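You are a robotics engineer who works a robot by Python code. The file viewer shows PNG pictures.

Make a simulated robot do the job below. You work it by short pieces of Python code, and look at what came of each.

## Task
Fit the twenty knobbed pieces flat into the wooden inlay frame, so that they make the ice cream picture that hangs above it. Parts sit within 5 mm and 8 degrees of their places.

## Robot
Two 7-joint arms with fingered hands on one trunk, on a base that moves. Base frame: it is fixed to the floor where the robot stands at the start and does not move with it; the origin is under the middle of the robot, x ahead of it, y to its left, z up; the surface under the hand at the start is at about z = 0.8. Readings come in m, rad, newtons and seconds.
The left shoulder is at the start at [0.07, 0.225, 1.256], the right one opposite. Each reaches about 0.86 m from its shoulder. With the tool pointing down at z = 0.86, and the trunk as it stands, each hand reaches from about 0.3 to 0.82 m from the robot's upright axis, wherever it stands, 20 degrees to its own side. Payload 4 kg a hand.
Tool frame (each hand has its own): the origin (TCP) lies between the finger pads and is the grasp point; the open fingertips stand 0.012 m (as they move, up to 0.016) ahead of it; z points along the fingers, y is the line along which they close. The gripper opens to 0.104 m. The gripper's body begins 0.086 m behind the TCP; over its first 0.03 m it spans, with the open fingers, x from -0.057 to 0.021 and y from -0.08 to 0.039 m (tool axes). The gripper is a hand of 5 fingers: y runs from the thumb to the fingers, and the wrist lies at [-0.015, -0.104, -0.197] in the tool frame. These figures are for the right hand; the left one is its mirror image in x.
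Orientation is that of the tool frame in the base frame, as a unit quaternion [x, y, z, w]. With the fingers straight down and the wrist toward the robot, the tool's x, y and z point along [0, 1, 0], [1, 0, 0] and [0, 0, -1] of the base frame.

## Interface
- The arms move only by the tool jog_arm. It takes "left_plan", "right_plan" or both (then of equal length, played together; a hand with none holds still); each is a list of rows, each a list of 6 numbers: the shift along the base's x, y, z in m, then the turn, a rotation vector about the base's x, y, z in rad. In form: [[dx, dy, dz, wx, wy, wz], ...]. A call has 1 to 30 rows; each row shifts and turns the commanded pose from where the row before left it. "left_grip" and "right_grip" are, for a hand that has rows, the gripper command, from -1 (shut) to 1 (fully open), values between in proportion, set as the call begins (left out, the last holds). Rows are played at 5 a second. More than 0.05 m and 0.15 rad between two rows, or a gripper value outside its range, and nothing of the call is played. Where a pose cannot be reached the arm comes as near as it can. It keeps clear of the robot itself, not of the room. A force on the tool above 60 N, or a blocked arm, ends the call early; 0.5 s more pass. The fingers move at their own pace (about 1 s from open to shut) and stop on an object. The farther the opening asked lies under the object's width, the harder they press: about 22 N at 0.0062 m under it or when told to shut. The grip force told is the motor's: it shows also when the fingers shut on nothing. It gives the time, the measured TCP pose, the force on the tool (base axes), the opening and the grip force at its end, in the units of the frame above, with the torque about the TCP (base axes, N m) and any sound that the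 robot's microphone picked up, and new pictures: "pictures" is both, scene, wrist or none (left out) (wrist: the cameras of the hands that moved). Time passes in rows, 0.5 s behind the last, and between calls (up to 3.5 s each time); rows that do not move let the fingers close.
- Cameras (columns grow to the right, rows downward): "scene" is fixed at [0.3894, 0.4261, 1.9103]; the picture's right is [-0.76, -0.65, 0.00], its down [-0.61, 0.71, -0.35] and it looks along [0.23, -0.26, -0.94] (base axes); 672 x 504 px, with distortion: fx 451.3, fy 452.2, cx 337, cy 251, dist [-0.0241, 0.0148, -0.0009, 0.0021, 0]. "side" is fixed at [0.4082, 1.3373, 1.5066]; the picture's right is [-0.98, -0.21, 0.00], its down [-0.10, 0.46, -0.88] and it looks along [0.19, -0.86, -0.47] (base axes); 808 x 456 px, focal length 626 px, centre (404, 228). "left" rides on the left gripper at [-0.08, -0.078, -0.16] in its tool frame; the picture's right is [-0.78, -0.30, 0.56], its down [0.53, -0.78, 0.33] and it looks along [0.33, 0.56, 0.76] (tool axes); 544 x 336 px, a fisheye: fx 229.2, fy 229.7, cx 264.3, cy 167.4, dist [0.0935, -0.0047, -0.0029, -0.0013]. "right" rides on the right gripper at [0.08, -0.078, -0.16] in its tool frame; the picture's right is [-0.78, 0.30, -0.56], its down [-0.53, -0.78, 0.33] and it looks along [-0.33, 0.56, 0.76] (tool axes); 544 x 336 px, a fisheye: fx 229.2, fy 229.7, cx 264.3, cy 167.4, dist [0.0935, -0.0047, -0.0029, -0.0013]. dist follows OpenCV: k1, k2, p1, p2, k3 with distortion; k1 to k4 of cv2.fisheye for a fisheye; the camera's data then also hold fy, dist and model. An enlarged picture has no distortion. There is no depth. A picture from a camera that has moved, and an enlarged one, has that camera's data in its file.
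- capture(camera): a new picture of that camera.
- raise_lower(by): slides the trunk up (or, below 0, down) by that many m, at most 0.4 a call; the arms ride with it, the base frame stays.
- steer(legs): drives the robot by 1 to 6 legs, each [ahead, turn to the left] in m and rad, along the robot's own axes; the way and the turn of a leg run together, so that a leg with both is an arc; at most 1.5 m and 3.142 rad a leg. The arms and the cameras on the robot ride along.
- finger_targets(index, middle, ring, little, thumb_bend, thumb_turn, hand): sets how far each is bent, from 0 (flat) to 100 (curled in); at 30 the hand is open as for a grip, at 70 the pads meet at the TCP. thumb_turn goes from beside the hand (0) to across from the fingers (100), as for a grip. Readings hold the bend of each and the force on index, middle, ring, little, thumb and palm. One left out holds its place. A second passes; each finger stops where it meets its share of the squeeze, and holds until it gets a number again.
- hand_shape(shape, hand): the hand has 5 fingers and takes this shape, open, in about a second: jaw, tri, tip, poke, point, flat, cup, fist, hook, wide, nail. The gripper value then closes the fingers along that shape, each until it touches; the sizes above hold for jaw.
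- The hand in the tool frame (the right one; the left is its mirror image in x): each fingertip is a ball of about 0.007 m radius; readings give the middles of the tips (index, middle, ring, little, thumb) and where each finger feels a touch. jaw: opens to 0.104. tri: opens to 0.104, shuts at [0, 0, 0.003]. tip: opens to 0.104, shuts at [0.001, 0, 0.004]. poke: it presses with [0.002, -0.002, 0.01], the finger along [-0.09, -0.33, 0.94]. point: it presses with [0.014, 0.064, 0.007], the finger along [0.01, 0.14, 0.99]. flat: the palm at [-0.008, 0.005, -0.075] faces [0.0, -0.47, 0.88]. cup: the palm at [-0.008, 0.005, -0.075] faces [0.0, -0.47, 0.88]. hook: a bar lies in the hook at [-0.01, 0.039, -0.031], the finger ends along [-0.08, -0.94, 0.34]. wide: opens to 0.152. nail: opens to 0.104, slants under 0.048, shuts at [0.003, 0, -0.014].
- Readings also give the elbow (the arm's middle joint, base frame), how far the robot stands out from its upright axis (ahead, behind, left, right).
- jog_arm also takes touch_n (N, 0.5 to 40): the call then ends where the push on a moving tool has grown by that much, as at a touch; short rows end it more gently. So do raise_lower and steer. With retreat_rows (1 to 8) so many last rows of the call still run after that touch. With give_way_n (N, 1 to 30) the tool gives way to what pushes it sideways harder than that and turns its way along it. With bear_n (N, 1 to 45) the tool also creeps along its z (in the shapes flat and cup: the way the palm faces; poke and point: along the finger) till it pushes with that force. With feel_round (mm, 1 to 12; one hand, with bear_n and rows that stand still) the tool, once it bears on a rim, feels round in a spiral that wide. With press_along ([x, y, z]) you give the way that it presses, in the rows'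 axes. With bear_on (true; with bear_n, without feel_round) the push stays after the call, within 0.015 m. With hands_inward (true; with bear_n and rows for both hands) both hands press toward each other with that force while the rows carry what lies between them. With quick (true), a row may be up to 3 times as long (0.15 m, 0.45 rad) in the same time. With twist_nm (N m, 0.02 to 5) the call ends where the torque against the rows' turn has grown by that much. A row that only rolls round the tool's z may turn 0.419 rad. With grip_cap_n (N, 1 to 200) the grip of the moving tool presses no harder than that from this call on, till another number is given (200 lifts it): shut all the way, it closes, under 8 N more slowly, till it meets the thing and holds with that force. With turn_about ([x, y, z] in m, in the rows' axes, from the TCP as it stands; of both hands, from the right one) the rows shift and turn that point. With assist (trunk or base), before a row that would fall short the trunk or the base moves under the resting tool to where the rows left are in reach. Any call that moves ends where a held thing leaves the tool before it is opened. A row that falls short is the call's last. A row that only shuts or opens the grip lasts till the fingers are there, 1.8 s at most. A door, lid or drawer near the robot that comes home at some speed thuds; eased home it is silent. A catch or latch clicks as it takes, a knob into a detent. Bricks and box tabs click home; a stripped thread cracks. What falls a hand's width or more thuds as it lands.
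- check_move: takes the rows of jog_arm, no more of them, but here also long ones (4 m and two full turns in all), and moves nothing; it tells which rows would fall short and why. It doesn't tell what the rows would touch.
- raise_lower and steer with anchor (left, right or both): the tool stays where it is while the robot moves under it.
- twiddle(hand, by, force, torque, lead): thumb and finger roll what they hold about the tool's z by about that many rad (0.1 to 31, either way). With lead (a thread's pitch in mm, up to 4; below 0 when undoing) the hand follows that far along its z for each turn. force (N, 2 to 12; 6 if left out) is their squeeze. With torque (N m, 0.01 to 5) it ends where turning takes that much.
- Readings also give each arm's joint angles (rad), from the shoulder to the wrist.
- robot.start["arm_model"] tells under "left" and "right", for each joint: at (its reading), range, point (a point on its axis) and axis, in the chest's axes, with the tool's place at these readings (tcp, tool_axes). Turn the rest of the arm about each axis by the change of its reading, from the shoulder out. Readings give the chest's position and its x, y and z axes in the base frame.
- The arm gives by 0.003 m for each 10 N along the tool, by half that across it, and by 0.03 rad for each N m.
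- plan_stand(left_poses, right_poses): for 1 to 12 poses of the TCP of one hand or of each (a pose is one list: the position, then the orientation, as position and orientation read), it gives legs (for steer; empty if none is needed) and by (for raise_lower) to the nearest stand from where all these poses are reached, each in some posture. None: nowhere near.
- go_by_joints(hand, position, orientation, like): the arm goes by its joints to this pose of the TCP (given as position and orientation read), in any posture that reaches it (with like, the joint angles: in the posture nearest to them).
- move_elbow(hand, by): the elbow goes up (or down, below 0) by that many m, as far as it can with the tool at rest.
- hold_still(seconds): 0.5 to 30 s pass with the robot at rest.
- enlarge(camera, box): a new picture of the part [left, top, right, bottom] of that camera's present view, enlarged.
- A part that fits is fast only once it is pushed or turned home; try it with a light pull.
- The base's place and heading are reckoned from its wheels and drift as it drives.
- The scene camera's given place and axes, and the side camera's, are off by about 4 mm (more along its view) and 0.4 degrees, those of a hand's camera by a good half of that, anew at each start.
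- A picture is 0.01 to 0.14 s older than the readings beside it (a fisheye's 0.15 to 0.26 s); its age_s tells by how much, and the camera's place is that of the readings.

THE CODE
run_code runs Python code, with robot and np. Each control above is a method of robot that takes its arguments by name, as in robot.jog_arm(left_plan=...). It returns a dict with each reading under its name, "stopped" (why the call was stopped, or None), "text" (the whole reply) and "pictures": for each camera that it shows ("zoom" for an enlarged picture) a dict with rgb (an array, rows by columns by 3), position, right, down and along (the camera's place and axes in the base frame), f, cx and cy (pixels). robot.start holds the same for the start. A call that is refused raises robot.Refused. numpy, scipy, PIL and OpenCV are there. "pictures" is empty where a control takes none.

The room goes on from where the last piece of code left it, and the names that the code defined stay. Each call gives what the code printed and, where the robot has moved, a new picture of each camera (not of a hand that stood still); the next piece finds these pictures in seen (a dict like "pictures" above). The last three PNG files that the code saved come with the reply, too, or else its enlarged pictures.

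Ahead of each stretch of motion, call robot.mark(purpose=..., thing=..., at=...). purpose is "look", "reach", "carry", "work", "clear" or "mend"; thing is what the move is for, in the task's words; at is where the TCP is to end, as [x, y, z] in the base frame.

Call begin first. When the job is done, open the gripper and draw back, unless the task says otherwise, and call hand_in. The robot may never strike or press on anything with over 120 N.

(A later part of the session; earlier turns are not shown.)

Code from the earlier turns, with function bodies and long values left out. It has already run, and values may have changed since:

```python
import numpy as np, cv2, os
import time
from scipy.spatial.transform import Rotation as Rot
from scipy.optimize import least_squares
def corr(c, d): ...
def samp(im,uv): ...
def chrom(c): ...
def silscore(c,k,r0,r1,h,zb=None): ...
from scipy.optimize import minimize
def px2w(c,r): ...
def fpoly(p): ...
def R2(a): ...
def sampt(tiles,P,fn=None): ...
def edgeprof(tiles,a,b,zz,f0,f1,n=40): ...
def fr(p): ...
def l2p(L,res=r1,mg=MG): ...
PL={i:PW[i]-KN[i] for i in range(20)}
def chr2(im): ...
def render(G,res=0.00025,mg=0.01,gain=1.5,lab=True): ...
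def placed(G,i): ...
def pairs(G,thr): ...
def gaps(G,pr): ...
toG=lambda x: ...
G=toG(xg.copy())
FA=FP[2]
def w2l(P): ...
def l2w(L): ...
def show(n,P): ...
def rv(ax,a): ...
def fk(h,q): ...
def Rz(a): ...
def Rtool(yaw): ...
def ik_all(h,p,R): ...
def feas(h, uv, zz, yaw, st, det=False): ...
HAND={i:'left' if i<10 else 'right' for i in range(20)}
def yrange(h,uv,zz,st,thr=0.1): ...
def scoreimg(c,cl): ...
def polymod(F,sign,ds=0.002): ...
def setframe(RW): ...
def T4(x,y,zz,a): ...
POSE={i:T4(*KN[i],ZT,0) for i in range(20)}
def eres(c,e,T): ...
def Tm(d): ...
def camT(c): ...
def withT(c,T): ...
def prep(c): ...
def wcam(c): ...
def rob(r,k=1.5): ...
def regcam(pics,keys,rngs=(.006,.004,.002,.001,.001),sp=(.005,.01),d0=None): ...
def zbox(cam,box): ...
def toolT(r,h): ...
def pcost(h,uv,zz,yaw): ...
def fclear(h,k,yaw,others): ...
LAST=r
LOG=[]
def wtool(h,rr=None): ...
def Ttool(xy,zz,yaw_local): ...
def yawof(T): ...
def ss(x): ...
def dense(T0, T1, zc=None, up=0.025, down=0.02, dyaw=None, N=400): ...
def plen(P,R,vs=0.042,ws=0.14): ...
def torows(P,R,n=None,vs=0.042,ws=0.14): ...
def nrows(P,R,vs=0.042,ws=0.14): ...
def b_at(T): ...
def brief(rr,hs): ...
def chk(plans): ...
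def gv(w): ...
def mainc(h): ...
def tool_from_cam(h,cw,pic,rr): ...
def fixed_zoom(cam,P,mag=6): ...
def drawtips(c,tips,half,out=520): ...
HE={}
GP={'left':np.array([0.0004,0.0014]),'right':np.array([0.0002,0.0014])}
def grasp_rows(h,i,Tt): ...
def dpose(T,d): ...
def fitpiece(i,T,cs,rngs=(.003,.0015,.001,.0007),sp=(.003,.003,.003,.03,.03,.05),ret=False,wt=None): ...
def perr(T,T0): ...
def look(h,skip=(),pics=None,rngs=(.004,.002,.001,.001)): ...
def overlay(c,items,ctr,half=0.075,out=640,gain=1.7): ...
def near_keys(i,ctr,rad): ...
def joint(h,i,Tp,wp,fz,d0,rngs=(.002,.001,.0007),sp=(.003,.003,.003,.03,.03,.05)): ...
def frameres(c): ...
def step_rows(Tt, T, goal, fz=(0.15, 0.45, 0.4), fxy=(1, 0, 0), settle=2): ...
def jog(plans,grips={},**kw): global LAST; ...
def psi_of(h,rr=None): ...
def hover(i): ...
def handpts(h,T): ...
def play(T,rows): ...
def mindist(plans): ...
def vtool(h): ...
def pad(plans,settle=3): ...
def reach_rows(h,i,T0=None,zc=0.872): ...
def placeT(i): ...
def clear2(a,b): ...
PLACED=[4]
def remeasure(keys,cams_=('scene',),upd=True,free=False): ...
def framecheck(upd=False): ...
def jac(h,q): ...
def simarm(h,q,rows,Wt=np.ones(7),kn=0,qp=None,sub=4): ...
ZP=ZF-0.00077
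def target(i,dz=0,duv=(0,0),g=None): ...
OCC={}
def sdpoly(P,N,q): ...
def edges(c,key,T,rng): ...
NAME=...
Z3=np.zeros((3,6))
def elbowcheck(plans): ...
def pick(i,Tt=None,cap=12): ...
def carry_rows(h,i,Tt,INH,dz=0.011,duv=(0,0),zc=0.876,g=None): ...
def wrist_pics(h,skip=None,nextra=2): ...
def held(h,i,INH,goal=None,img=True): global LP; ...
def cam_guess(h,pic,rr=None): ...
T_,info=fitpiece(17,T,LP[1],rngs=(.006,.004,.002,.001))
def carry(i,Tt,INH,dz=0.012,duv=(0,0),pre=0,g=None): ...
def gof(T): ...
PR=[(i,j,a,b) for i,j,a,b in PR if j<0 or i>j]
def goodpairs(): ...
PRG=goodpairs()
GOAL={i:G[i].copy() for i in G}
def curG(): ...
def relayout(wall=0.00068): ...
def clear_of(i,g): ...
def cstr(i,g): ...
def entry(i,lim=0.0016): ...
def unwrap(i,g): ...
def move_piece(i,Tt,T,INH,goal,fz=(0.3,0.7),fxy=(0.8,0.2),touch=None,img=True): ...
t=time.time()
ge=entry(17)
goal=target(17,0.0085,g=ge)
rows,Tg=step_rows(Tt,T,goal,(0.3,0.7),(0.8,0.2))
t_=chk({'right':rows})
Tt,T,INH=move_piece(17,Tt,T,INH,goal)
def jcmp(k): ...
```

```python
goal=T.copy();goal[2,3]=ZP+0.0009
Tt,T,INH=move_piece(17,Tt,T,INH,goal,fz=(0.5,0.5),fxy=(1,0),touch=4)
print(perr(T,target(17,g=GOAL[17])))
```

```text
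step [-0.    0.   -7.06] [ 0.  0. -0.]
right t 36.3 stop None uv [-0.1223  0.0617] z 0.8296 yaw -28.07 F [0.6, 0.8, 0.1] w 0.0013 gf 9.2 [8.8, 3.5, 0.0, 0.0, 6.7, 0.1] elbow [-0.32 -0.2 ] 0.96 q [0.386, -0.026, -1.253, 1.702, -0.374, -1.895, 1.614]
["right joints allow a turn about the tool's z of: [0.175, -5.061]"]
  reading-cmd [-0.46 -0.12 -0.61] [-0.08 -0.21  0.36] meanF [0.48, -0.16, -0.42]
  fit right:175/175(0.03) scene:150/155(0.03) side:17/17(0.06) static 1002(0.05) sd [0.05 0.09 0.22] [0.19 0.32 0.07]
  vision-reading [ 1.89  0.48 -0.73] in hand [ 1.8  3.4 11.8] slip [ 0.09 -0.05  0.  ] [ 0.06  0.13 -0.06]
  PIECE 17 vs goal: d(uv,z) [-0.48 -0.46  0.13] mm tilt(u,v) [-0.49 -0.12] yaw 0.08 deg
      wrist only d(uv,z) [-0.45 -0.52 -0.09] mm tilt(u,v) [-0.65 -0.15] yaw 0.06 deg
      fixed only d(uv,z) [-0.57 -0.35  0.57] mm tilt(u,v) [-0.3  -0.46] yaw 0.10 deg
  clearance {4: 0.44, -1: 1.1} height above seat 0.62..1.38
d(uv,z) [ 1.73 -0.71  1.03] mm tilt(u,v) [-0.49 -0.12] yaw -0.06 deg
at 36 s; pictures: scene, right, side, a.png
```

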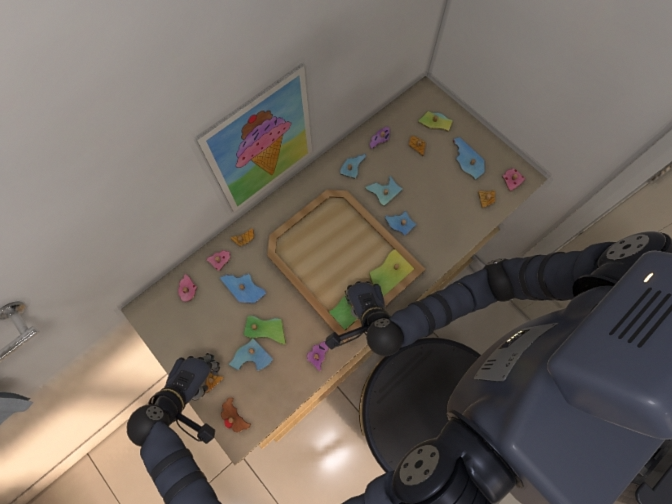

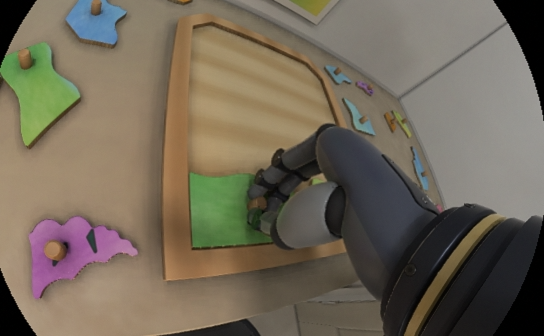

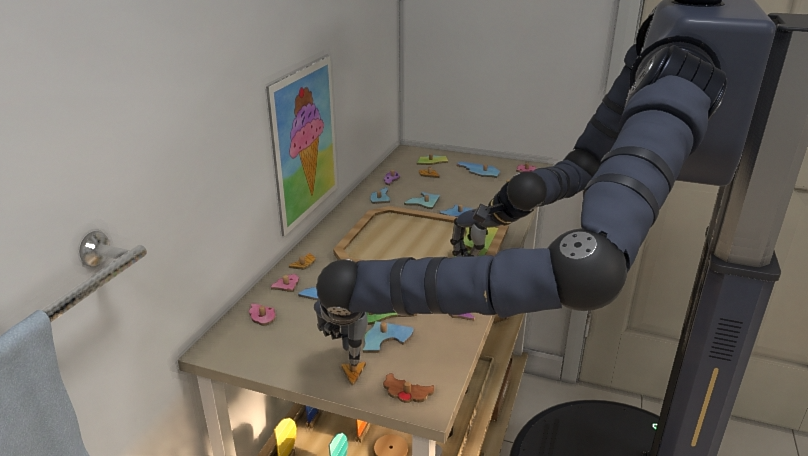

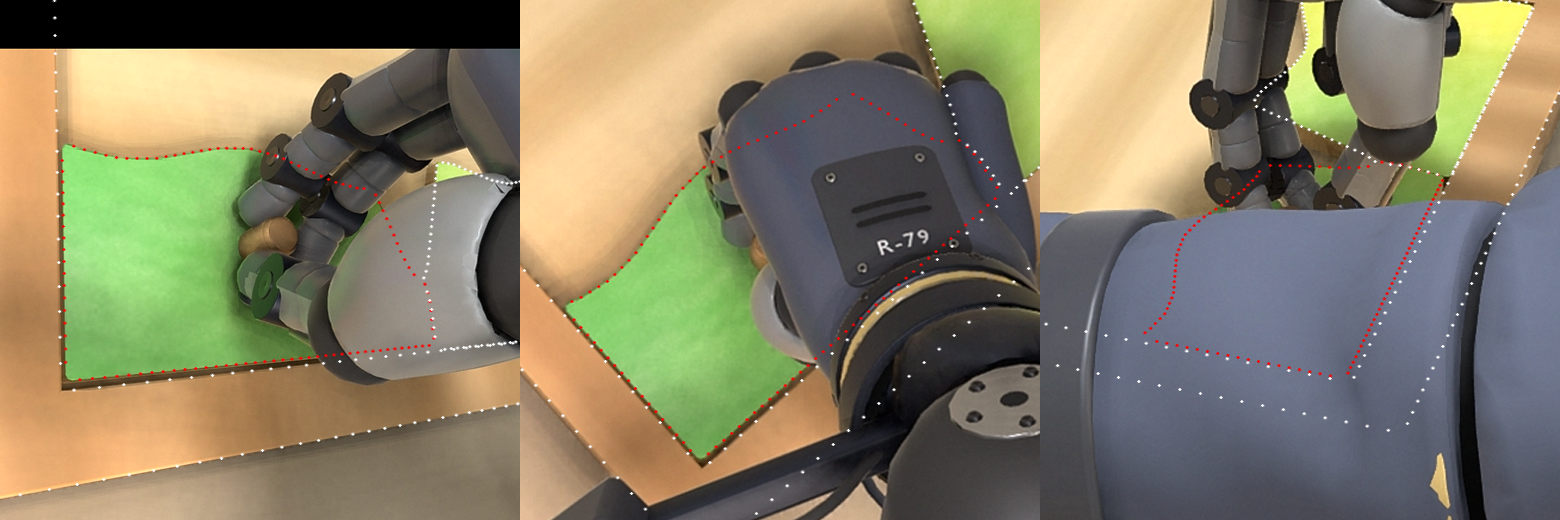

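```python
def flatkeep(i,T,g,dz):
    # goal with the piece's present small tilt left as it is
    Tg=target(i,dz,g=g);w=Rot.from_matrix(Tg[:3,:3]@T[:3,:3].T).as_rotvec()
    o=T.copy();o[:3,:3]=Rz(w[2])@T[:3,:3];o[:3,3]=Tg[:3,3];return o
Tt,T,INH=move_piece(17,Tt,T,INH,flatkeep(17,T,GOAL[17],0.0001),fz=(0.3,0.7),fxy=(1,0),touch=4)
```

```text
step [-1.63  0.93 -0.93] [-0.    0.    0.06]
right t 37.5 stop None uv [-0.1234  0.0606] z 0.8296 yaw -28.07 F [-0.2, -0.4, -0.7] w 0.0013 gf 9.0 [8.5, 4.0, 0.0, 0.0, 6.7, 0.0] elbow [-0.32 -0.2 ] 0.96 q [0.384, -0.03, -1.255, 1.702, -0.375, -1.895, 1.616]
["right joints allow a turn about the tool's z of: [0.175, -5.061]"]
  reading-cmd [-0.03 -1.94  0.31] [-0.08 -0.21  0.31] meanF [0.23, -0.09, -0.06]
  fit right:135/135(0.03) scene:96/102(0.03) side:19/19(0.02) static 931(0.04) sd [0.06 0.16 0.29] [0.24 0.38 0.07]
  vision-reading [ 1.87  2.54 -0.87] in hand [ 1.6  3.4 11.9] slip [-0.2   0.06  0.09] [-0.14 -0.22 -0.33]
  PIECE 17 vs goal: d(uv,z) [0.33 0.09 0.69] mm tilt(u,v) [-0.53  0.14] yaw 0.26 deg
      wrist only d(uv,z) [0.36 0.02 0.56] mm tilt(u,v) [-0.65  0.01] yaw 0.31 deg
      fixed only d(uv,z) [0.35 0.11 0.7 ] mm tilt(u,v) [-0.51  0.17] yaw 0.24 deg
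  clearance {4: 1.39, -1: 0.21} height above seat 0.36..1.12
at 38 s; pictures: scene, side, a.png
```

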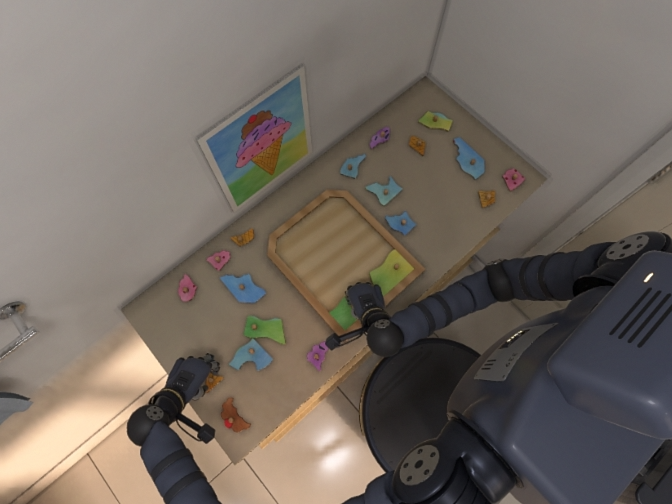

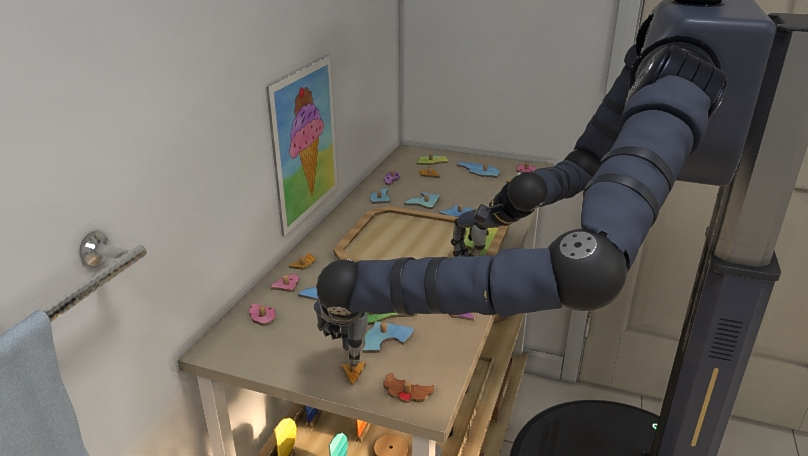

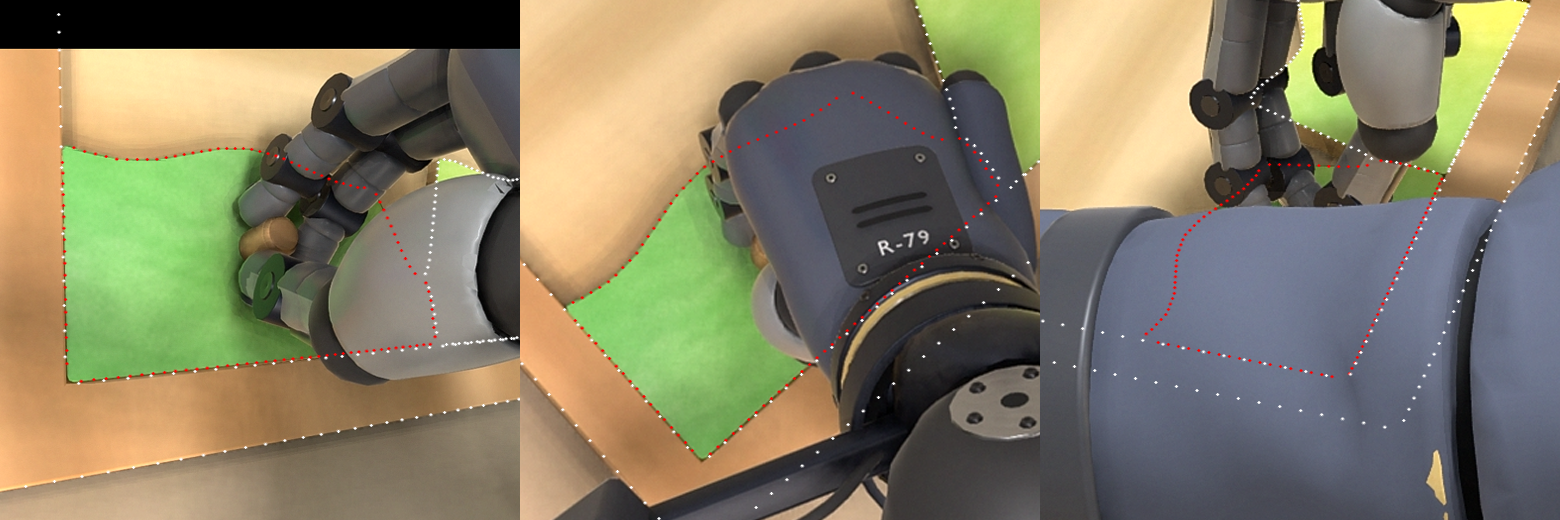

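```python
def release(i,Tt,T,seat=None):
    h=HAND[i]
    if seat is not None:
        rows,Tg=step_rows(Tt,T,seat,(1,),(1,),settle=1);jog({h:rows});Tt=Tg
    robot.mark(purpose='clear',thing=NAME[i],at=b_at(Tt))
    r=jog({h:np.zeros((1,6))},{h:gv(0.021)})
    g=gof(seat if seat is not None else T);POSE[i]=target(i,0,g=g)
    if i not in PLACED: PLACED.append(i)
    return Tt
def leave(i,Tt,nxt):
    h=HAND[i];pl=pad({h:reach_rows(h,nxt,Tt)},2)
    ok=elbowcheck(pl);t_=chk(pl);print(len(pl[h]),'rows, gap',mindist(pl).min(),t_[:22])
    assert ok and t_.startswith('every row'),t_
    robot.mark(purpose='reach',thing=NAME[nxt],at=b_at(hover(nxt)))
    jog(pl,{h:gv(0.024)} if False else {})
Tt=release(17,Tt,T,flatkeep(17,T,GOAL[17]+[-.0001,0,0],0.0))
leave(17,Tt,14)
remeasure([17,4])
```

```text
step [-0.44 -0.01 -0.79] [ 0.    0.   -0.26]
right t 38.2 stop None uv [-0.1232  0.0611] z 0.8288 yaw -28.07 F [1.0, -0.4, 0.2] w 0.0013 gf 7.9 [8.9, 4.0, 0.0, 0.0, 6.1, 0.0] elbow [-0.32 -0.2 ] 0.96 q [0.382, -0.03, -1.257, 1.7, -0.379, -1.894, 1.618]
["right joints allow a turn about the tool's z of: [0.175, -5.061]"]
  reading-cmd [ 0.71 -1.43  0.31] [-0.08 -0.21  0.56] meanF None
right t 39.7 stop None uv [-0.1252  0.0626] z 0.8302 yaw -28.07 F [0.8, 0.2, 2.9] w 0.0239 gf 0.1 [0.1, 0.0, 0.0, 0.0, 2.4, 0.1] elbow [-0.32 -0.2 ] 0.96 q [0.382, -0.03, -1.257, 1.702, -0.377, -1.895, 1.618]
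["right joints allow a turn about the tool's z of: [0.175, -5.061]"]
  reading-cmd [-1.09  0.27  1.71] [-0.08 -0.21  0.56] meanF [0.38, -0.77, 0.97]
  sim right elbow end [-0.28 -0.45] 1.08 min v -0.466 min z over table 9.00 q [ 0.69  0.79 -0.63  1.08  0.61 -0.93  0.6 ] margin 1.05
20 rows, gap 0.13 every row is in reach

right t 44.0 stop None uv [ 0.1315 -0.4902] z 0.8472 yaw -25.06 F [-0.1, 0.5, 0.3] w 0.0216 gf 0.0 [0.1, 0.1, 0.1, 0.1, 0.0, 0.0] elbow [-0.27 -0.45] 1.09 q [0.709, 0.792, -0.663, 1.07, 0.621, -0.92, 0.613]
["right joints allow a turn about the tool's z of: [1.222, -1.047]"]
  reading-cmd [ 0.47 -2.02  0.27] [0.05 0.2  0.25] meanF [0.17, 0.07, -0.29]
laid 17 d(uv,z) [ 0.89 -0.11  0.  ] mm tilt(u,v) [-0.  0.] yaw 1.11 deg scene:226/226(0.04) sd [0.04 0.06 0.01][0.01 0.01 0.06]
laid 4 d(uv,z) [-0.24 -0.39 -0.  ] mm tilt(u,v) [-0. -0.] yaw -0.03 deg scene:185/185(0.02) sd [0.05 0.05 0.01][0.01 0.01 0.07]
at 44 s; pictures: scene, right, side, 262_zoom.png, 263_zoom.png
```

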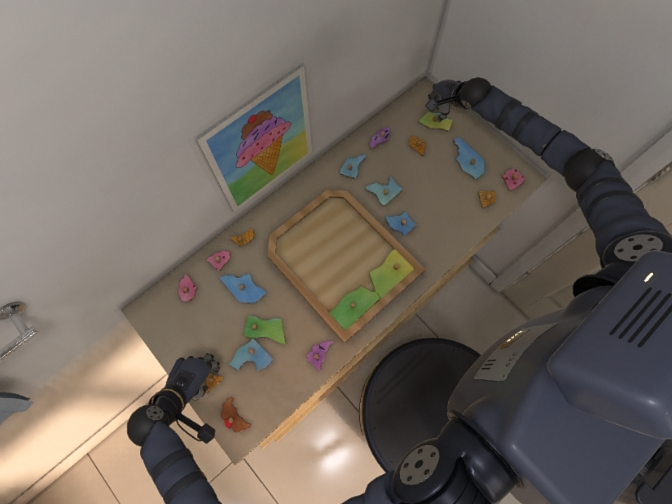

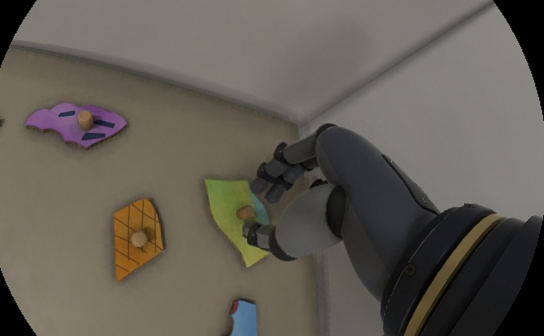

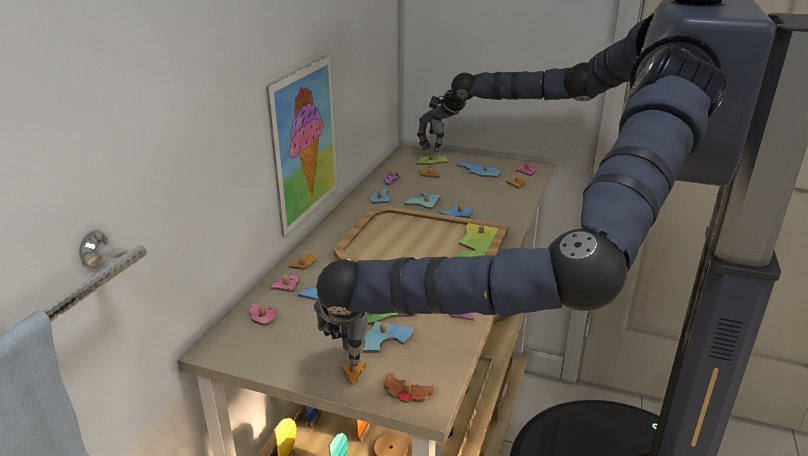

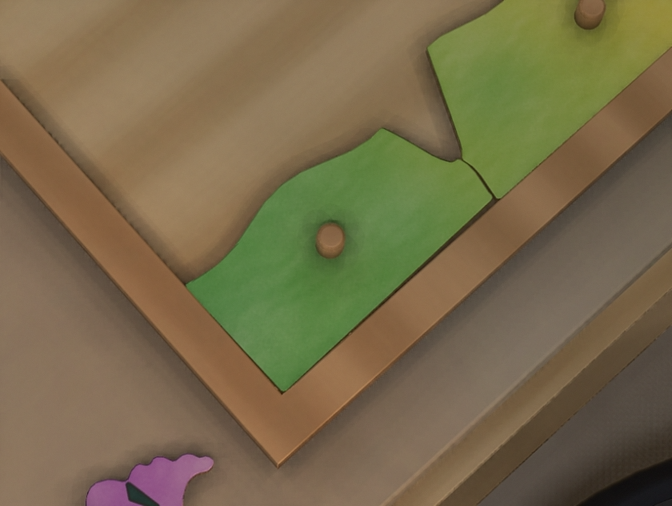

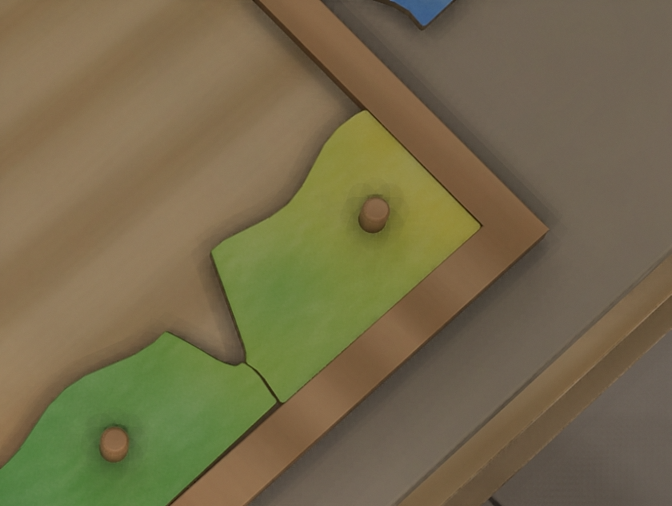

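```python
HG=0.0125
def look(h,skip=None,rngs=(.004,.002,.001,.001)):
    OCC.clear();pics=wrist_pics(h,skip)
    d,cw,n,md=regcam(pics,[k for k in POSE if k!=skip],rngs=rngs,d0=cam_guess(h,pics[0]),sp=(.003,.005))
    Tt=camT(cw)@HE[h];Tr=wtool(h)
    print('  reg',h,n,'%.3f'%(md*1e3),'vision-reading',np.round((Tt[:3,3]-Tr[:3,3])*1e3,2),np.round(np.degrees(Rot.from_matrix(Tt[:3,:3]@Tr[:3,:3].T).as_rotvec()),2))
    return Tt,[corr(wcam(p),d) for p in pics]
def descend(i):
    h=HAND[i];Tt,wp=look(h)
    rows,Tg=grasp_rows(h,i,Tt)
    robot.mark(purpose='reach',thing=NAME[i],at=b_at(Tg))
    jog({h:np.vstack([rows,Z3])})
    Tt,wp=look(h);k=(np.linalg.inv(Tt)@POSE[i])[:3,3];print('  knob in tool',np.round(k*1e3,2),[LAST[h+'_fingertips'][k] for k in(0,1,4)])
    return Tt,k
def close(i,Tt,cap):
    h=HAND[i]
    r=jog({h:np.zeros((4,6))},{h:-1},grip_cap_n=cap);print('  ',r.get(h+'_touch'),[r[h+'_fingertips'][k] for k in(0,1,4)])
    return held(h,i,np.linalg.inv(Tt)@POSE[i],POSE[i])
Tt,k=descend(7)
```

```text
reg left 1175 0.056 vision-reading [ 1.23 -0.4  -1.31] [0.17 0.12 0.17]
grasp step [  0.87   2.34 -24.51]
left t 45.3 stop None uv [-0.0305  0.4352] z 0.8211 yaw -60.54 F [-0.1, 0.7, 0.2] w 0.0258 gf 0.2 [0.1, 0.1, 0.0, 0.0, 0.1, 0.1] elbow [-0.36  0.5 ] 1.11 q [0.408, 1.068, -0.607, 1.23, 1.838, -1.063, -1.354]
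["left joints allow a turn about the tool's z of: [1.92, -0.698]"]
  reading-cmd [-2.69  0.98 -1.43] [-0.36 -0.15 -0.51] meanF [-0.48, 0.07, -0.15]
  reg left 1138 0.045 vision-reading [ 2.28  0.01 -0.23] [0.17 0.1  0.17]
  knob in tool [ 0.74  1.8  12.5 ] [[-0.0079, 0.0188, 0.0035], [0.0094, 0.0191, 0.0045], [0.0007, -0.0196, 0.0032]]
at 45 s; pictures: scene, left, side, 269_zoom.png, 270_zoom.png, 271_zoom.png
```

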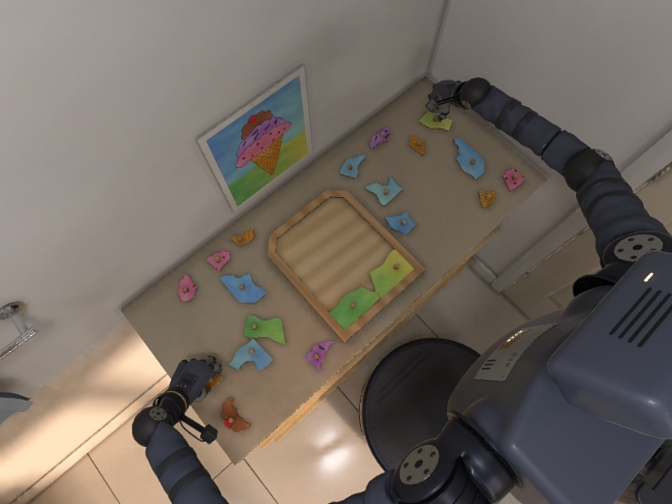

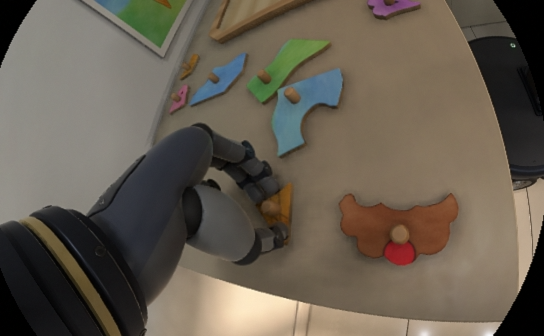

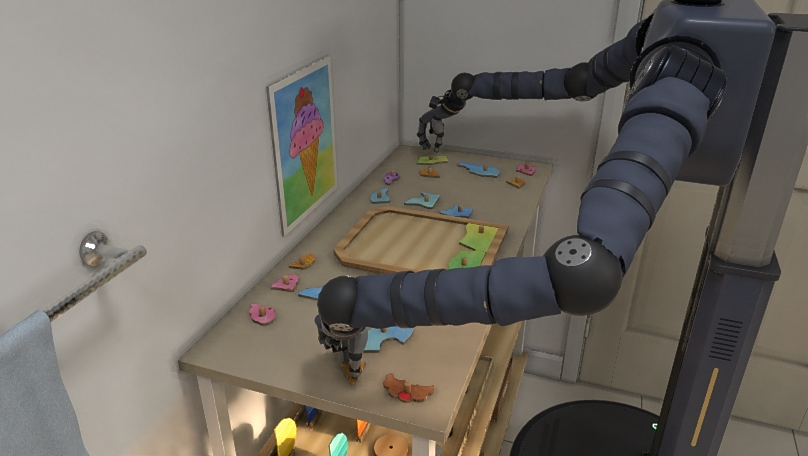

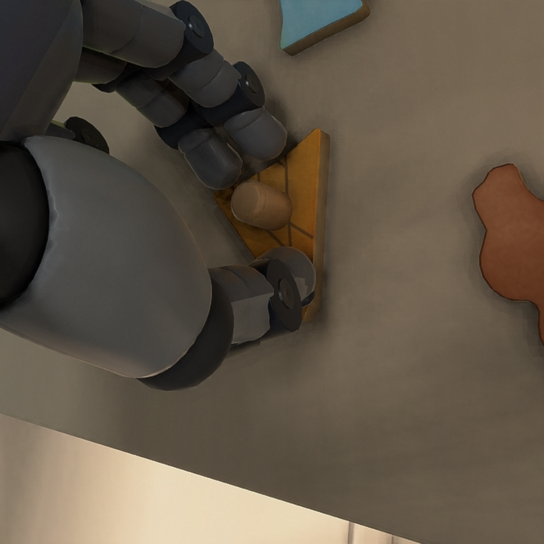

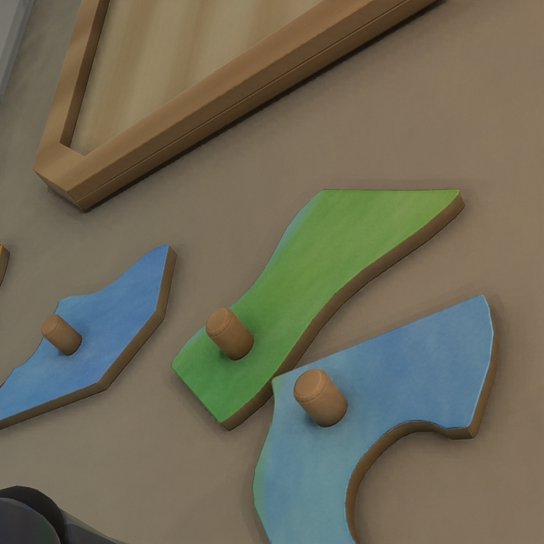

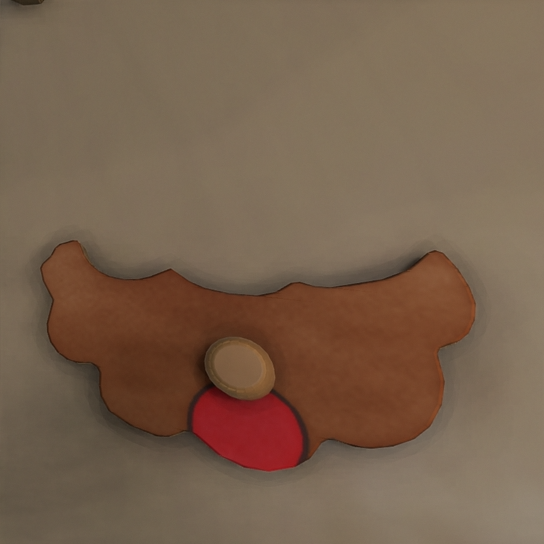

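```python
Tt,T,INH=close(7,Tt,6)
```

```text
left t 47.2 stop None uv [-0.0305  0.4352] z 0.8214 yaw -60.54 F [-0.1, -0.3, -0.3] w 0.0043 gf 4.1 [2.4, 3.0, 0.0, 0.0, 4.1, 0.0] elbow [-0.36  0.51] 1.11 q [0.408, 1.07, -0.607, 1.232, 1.838, -1.063, -1.354]
["left joints allow a turn about the tool's z of: [1.92, -0.698]"]
  reading-cmd [-2.69  0.98 -1.13] [-0.36 -0.15 -0.51] meanF [-0.19, 0.27, 0.11]
   [[-0.0049, 0.0054, 0.004], [0.0037, 0.0034, 0.0039], None, None, [0.0003, -0.0053, 0.0027]] [[-0.0083, 0.0087, 0.0038], [0.0091, 0.0059, 0.0044], [-0.0006, -0.0114, 0.0032]]
  fit left:57/58(0.05) scene:37/38(0.05) side:82/82(0.03) static 1075(0.05) sd [0.09 0.2  0.24] [0.24 0.95 0.2 ]
  vision-reading [2.28 0.02 0.06] in hand [-1.3  0.7 13. ] slip [-2.04 -1.13  0.54] [ 1.17 -1.19  1.33]
  PIECE 7 vs goal: d(uv,z) [-2.32 -0.01  0.05] mm tilt(u,v) [ 1.57 -0.52] yaw -1.32 deg
      wrist only d(uv,z) [-1.99 -0.29 -0.58] mm tilt(u,v) [ 1.4  -0.06] yaw -1.63 deg
      fixed only d(uv,z) [-2.46  0.66  0.82] mm tilt(u,v) [ 0.71 -0.8 ] yaw -1.13 deg
at 47 s; pictures: scene, left, side, a.png
```

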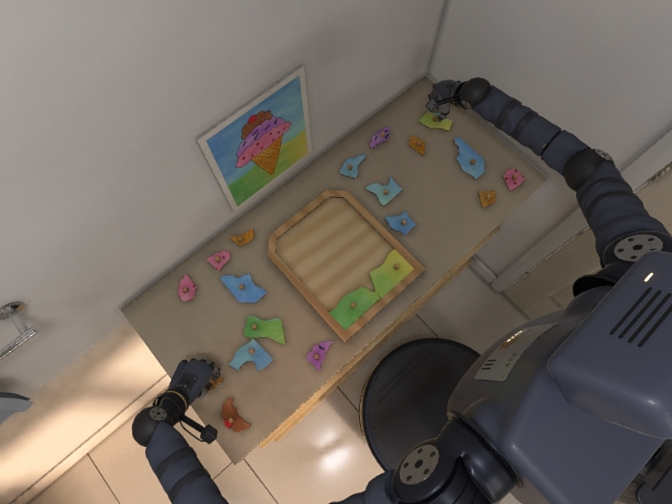

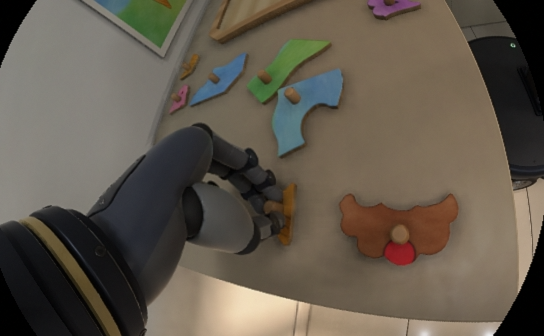

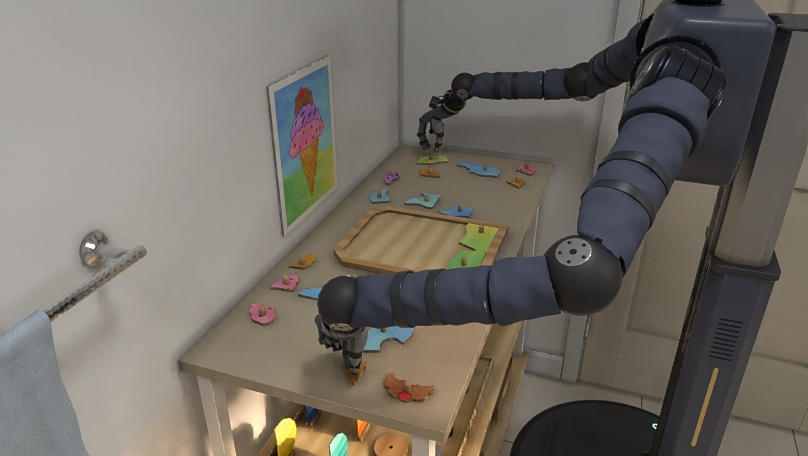

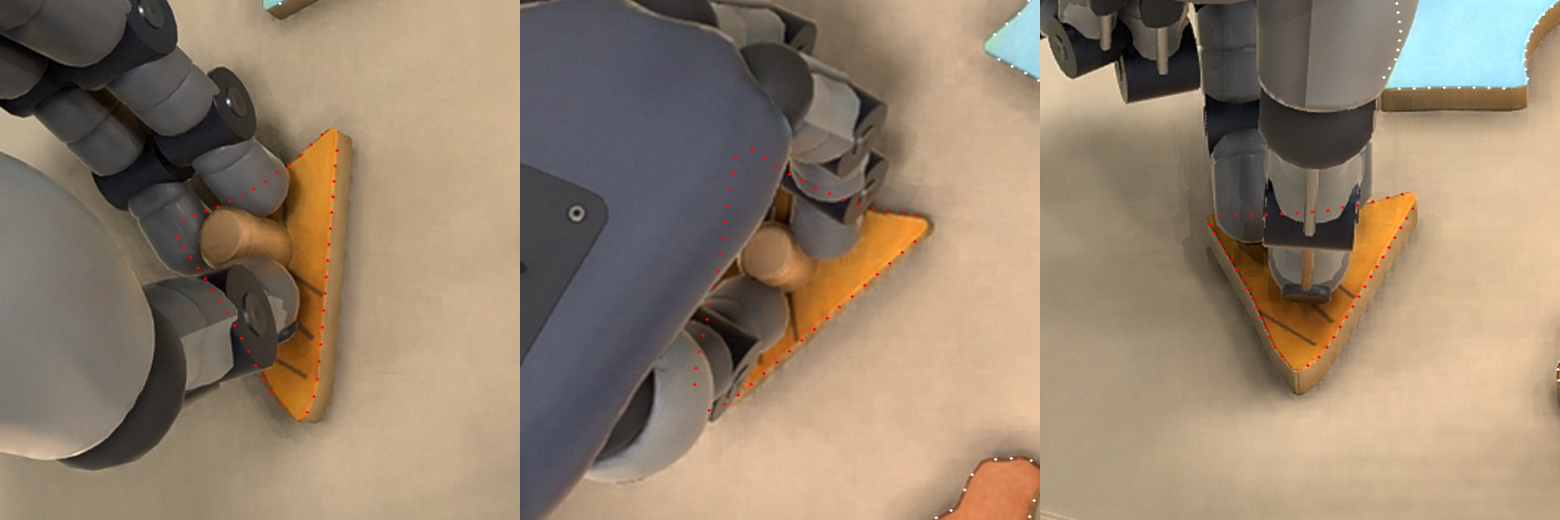

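```python
GP['left']=np.array([-0.0010,0.0012]);GP['right']=np.array([0.0010,0.0015])
def relayout_assuming(a):
    keep={k:POSE[k].copy() for k in a}
    for k,g in a.items(): POSE[k]=target(k,0,g=g)
    relayout();POSE.update(keep)
def curG(): return {i:(unwrap(i,gof(POSE[i])) if i in PLACED else GOAL[i]) for i in range(20)}
relayout_assuming({17:G[17]+[.0001,0,0]})
ge=entry(7,0.003)
Tt,T,INH=carry(7,Tt,INH,0.012,g=ge,pre=1)
```

```text
tightest planned gaps [(np.float64(0.84), (18, 13)), (np.float64(0.85), (19, 1)), (np.float64(0.86), (8, 3))]
  goal-nominal [-0.22 -0.29] 0.02 {4: 0.99, 17: -1.01} entry offset [ 2.7  -0.33] 0.12 {4: 1.74, 17: 1.65}
  sim left elbow end [-0.34  0.27] 0.95 min v 0.264 min z over table 9.00 q [ 0.3   0.19 -1.03  1.94 -0.25 -1.64  1.07] margin 0.36
19 rows, gap to other hand 0.16 every row is in reach

left t 51.2 stop None uv [-0.0921 -0.0026] z 0.8428 yaw 4.92 F [0.1, 0.2, 0.3] w 0.0023 gf 4.3 [2.4, 2.3, 0.0, 0.0, 3.9, 0.0] elbow [-0.33  0.27] 0.95 q [0.316, 0.188, -1.033, 1.93, -0.243, -1.646, 1.084]
["left joints allow a turn about the tool's z of: [4.538, -0.698]"]
  reading-cmd [-0.06  0.23  0.26] [-0.28 -0.12 -0.32] meanF [-0.02, -0.01, -0.35]
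   [[-0.0049, 0.0052, 0.004], [0.0038, 0.0035, 0.0034], None, None, [-0.0001, -0.0048, 0.0029]] [[-0.0089, 0.0093, 0.004], [0.0091, 0.0059, 0.0044], [-0.0006, -0.0108, 0.0029]]
  fit left:60/61(0.02) side:57/57(0.05) static 1323(0.06) sd [0.13 0.13 0.1 ] [0.53 0.22 0.27]
  vision-reading [ 2.5   1.96 -1.66] in hand [-1.1  0.2 13.1] slip [ 0.22 -0.48  0.1 ] [-0.8   0.62  2.86]
  PIECE 7 vs goal: d(uv,z) [ 2.15  1.66 11.56] mm tilt(u,v) [-0.62 -0.48] yaw -2.69 deg
      wrist only d(uv,z) [ 2.23  1.76 11.38] mm tilt(u,v) [-0.68 -0.53] yaw -2.72 deg
      fixed only d(uv,z) [ 2.19  1.48 11.46] mm tilt(u,v) [-0.66 -0.55] yaw -2.58 deg
at 51 s; pictures: scene, left, side, a.png
```

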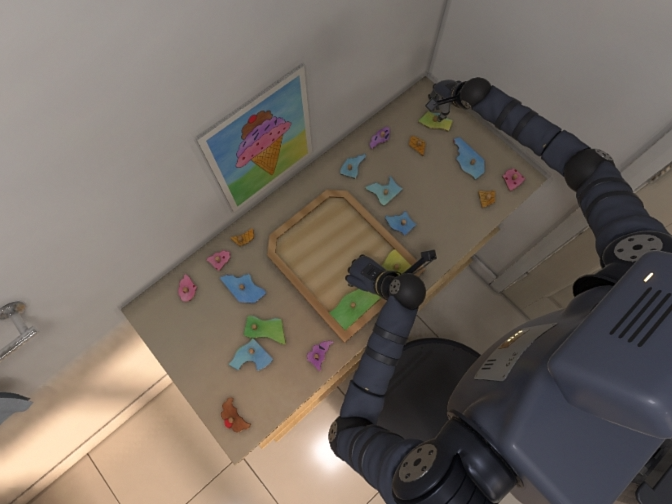

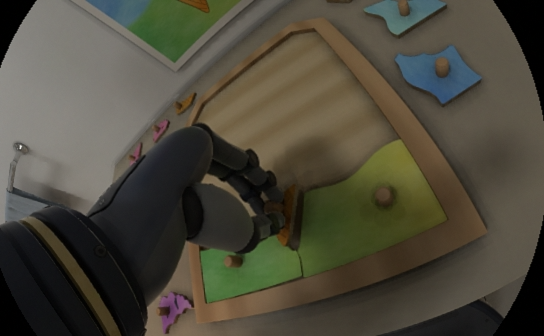

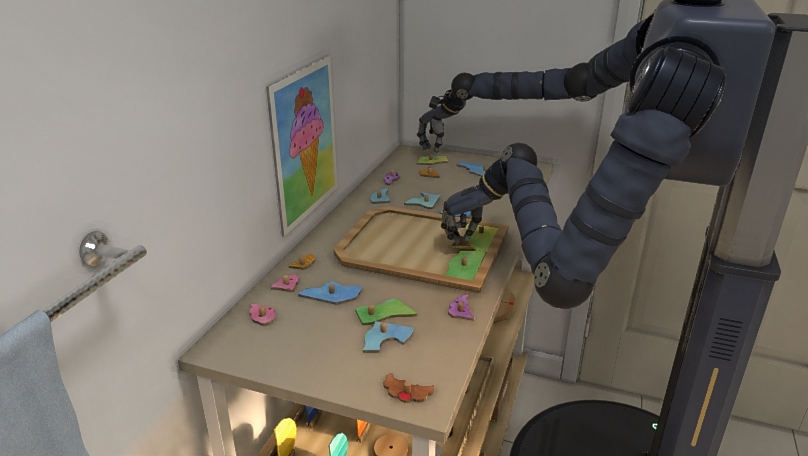

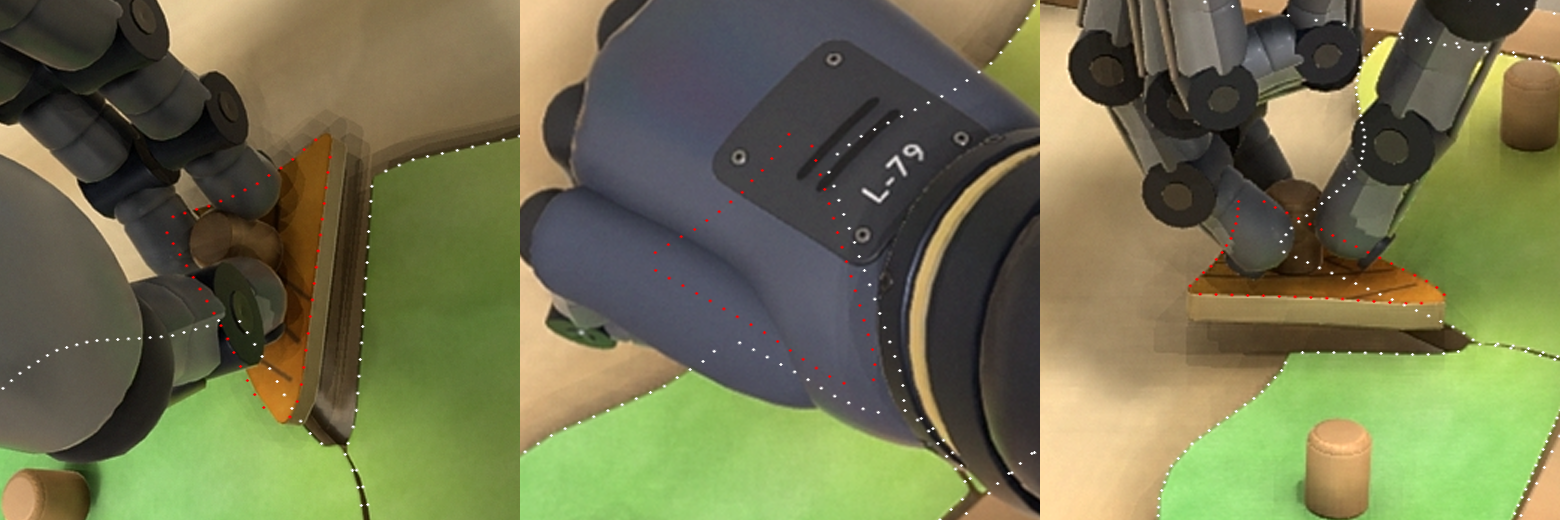

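```python
Tt,T,INH=move_piece(7,Tt,T,INH,target(7,0.0007,g=ge),fz=(0.15,0.2,0.4,0.25),fxy=(0.8,0.2,0,0),touch=4)
print(perr(T,target(7,g=GOAL[7])))
```

```text
step [ -2.25  -1.29 -10.87] [-0.41  0.67  2.69]
left t 52.8 stop None uv [-0.0958 -0.0054] z 0.8304 yaw 7.68 F [-0.1, -0.3, -0.8] w 0.0023 gf 4.5 [2.5, 2.5, 0.0, 0.1, 3.9, 0.0] elbow [-0.34  0.26] 0.95 q [0.295, 0.171, -1.031, 1.899, -0.271, -1.641, 1.124]
["left joints allow a turn about the tool's z of: [4.538, -0.698]"]
  reading-cmd [-1.82 -0.77 -1.27] [-0.21 -0.48 -0.26] meanF [0.03, 0.42, 0.19]
  fit left:61/61(0.03) side:61/61(0.05) static 1286(0.06) sd [0.12 0.13 0.1 ] [0.58 0.21 0.28]
  vision-reading [ 3.42  2.96 -0.  ] in hand [-1.4  0.3 13.2] slip [-0.28  0.09  0.05] [ 0.1  -1.11  0.24]
  PIECE 7 vs goal: d(uv,z) [-0.67 -0.35  0.08] mm tilt(u,v) [-0.24  1.05] yaw -0.39 deg
      wrist only d(uv,z) [-0.49 -0.04 -0.55] mm tilt(u,v) [-0.43  1.22] yaw -0.53 deg
      fixed only d(uv,z) [-0.69 -0.35  0.09] mm tilt(u,v) [-0.17  1.09] yaw -0.54 deg
  clearance {4: 1.09, 17: 1.06} height above seat 0.49..1.25
d(uv,z) [ 2.02 -0.68  0.78] mm tilt(u,v) [-0.24  1.05] yaw -0.27 deg
at 53 s; pictures: scene, left, side, a.png
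```

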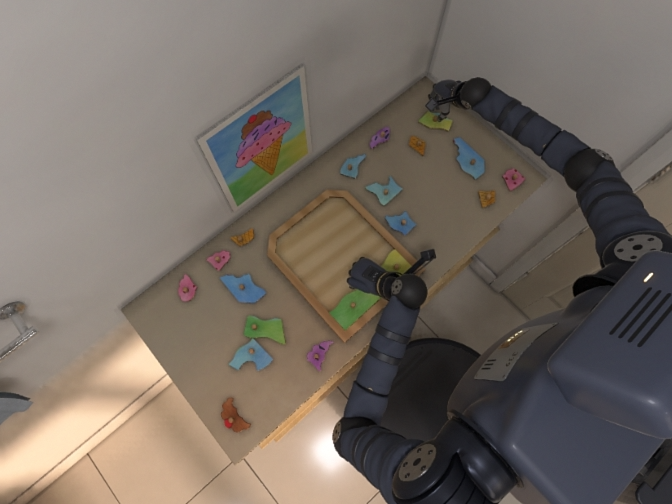

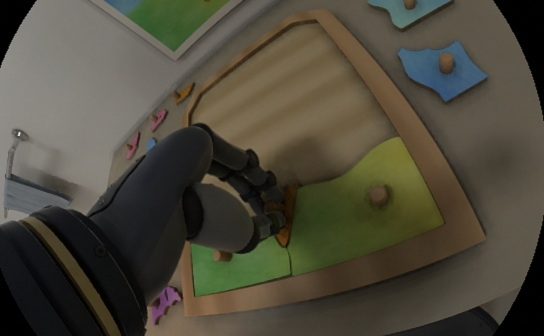

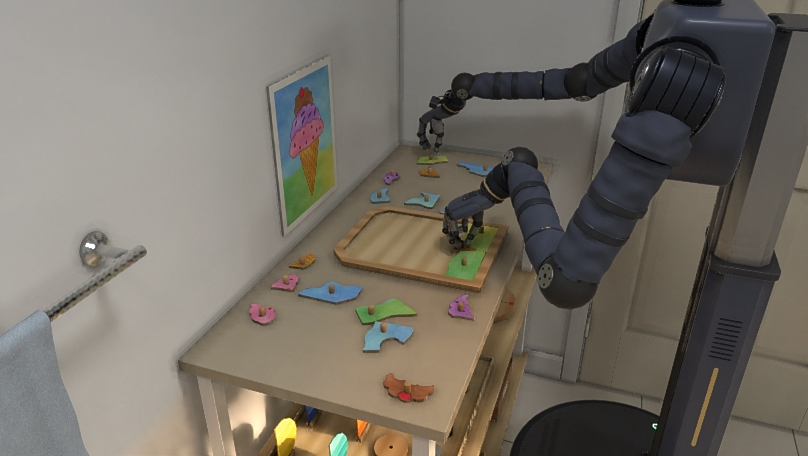

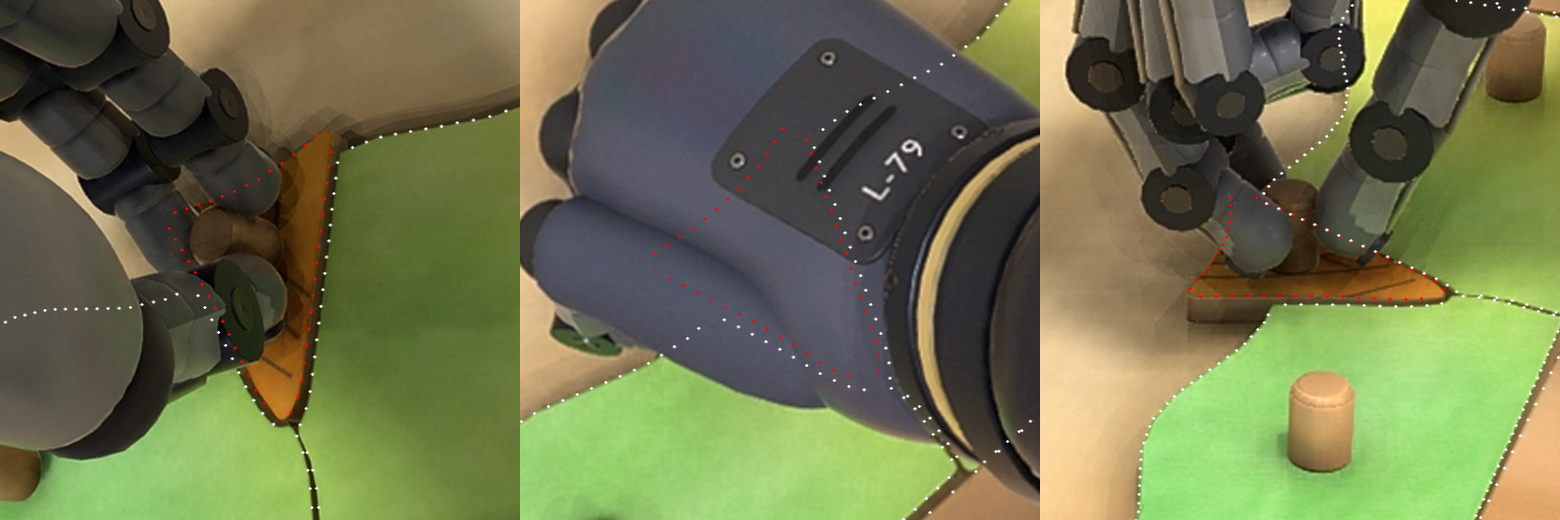

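```python
Tt,T,INH=move_piece(7,Tt,T,INH,flatkeep(7,T,GOAL[7]+[-.0004,0,0],0.0001),fz=(0.5,0.5),fxy=(0.7,0.3),touch=4)
remeasure([17,4])
```

```text
step [-2.32  0.99 -0.68] [0.   0.   0.27]
left t 54.2 stop None uv [-0.0959 -0.0038] z 0.8299 yaw 8.01 F [0.6, 0.6, -0.2] w 0.0023 gf 3.9 [2.6, 2.5, 0.1, 0.1, 4.0, 0.1] elbow [-0.34  0.26] 0.95 q [0.29, 0.173, -1.033, 1.904, -0.279, -1.646, 1.129]
["left joints allow a turn about the tool's z of: [4.538, -0.698]"]
  reading-cmd [ 0.6  -0.24 -1.09] [-0.05 -0.48 -0.2 ] meanF [-0.03, 0.23, 0.67]
  fit left:56/56(0.02) side:42/42(0.06) static 1110(0.06) sd [0.13 0.13 0.11] [0.71 0.28 0.35]
  vision-reading [ 1.    2.3  -0.24] in hand [-1.4  0.3 13. ] slip [-0.06  0.06 -0.19] [0.03 0.05 0.48]
  PIECE 7 vs goal: d(uv,z) [ 0.11 -0.2   0.13] mm tilt(u,v) [-0.25  0.99] yaw -0.74 deg
      wrist only d(uv,z) [ 0.26  0.08 -0.43] mm tilt(u,v) [-0.06  1.  ] yaw -0.65 deg
      fixed only d(uv,z) [ 0.11 -0.2   0.13] mm tilt(u,v) [-0.29  0.88] yaw -0.63 deg
  clearance {4: 0.4, 17: -1.29} height above seat -0.04..0.69
laid 17 d(uv,z) [0.16 0.01 0.  ] mm tilt(u,v) [-0.  0.] yaw 0.32 deg scene:171/171(0.02) sd [0.04 0.08 0.01][0.01 0.01 0.07]
laid 4 d(uv,z) [-0.22 -0.38 -0.  ] mm tilt(u,v) [-0. -0.] yaw -0.07 deg scene:117/117(0.03) sd [0.06 0.06 0.01][0.01 0.01 0.13]
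at 54 s; pictures: scene, side, a.png
```

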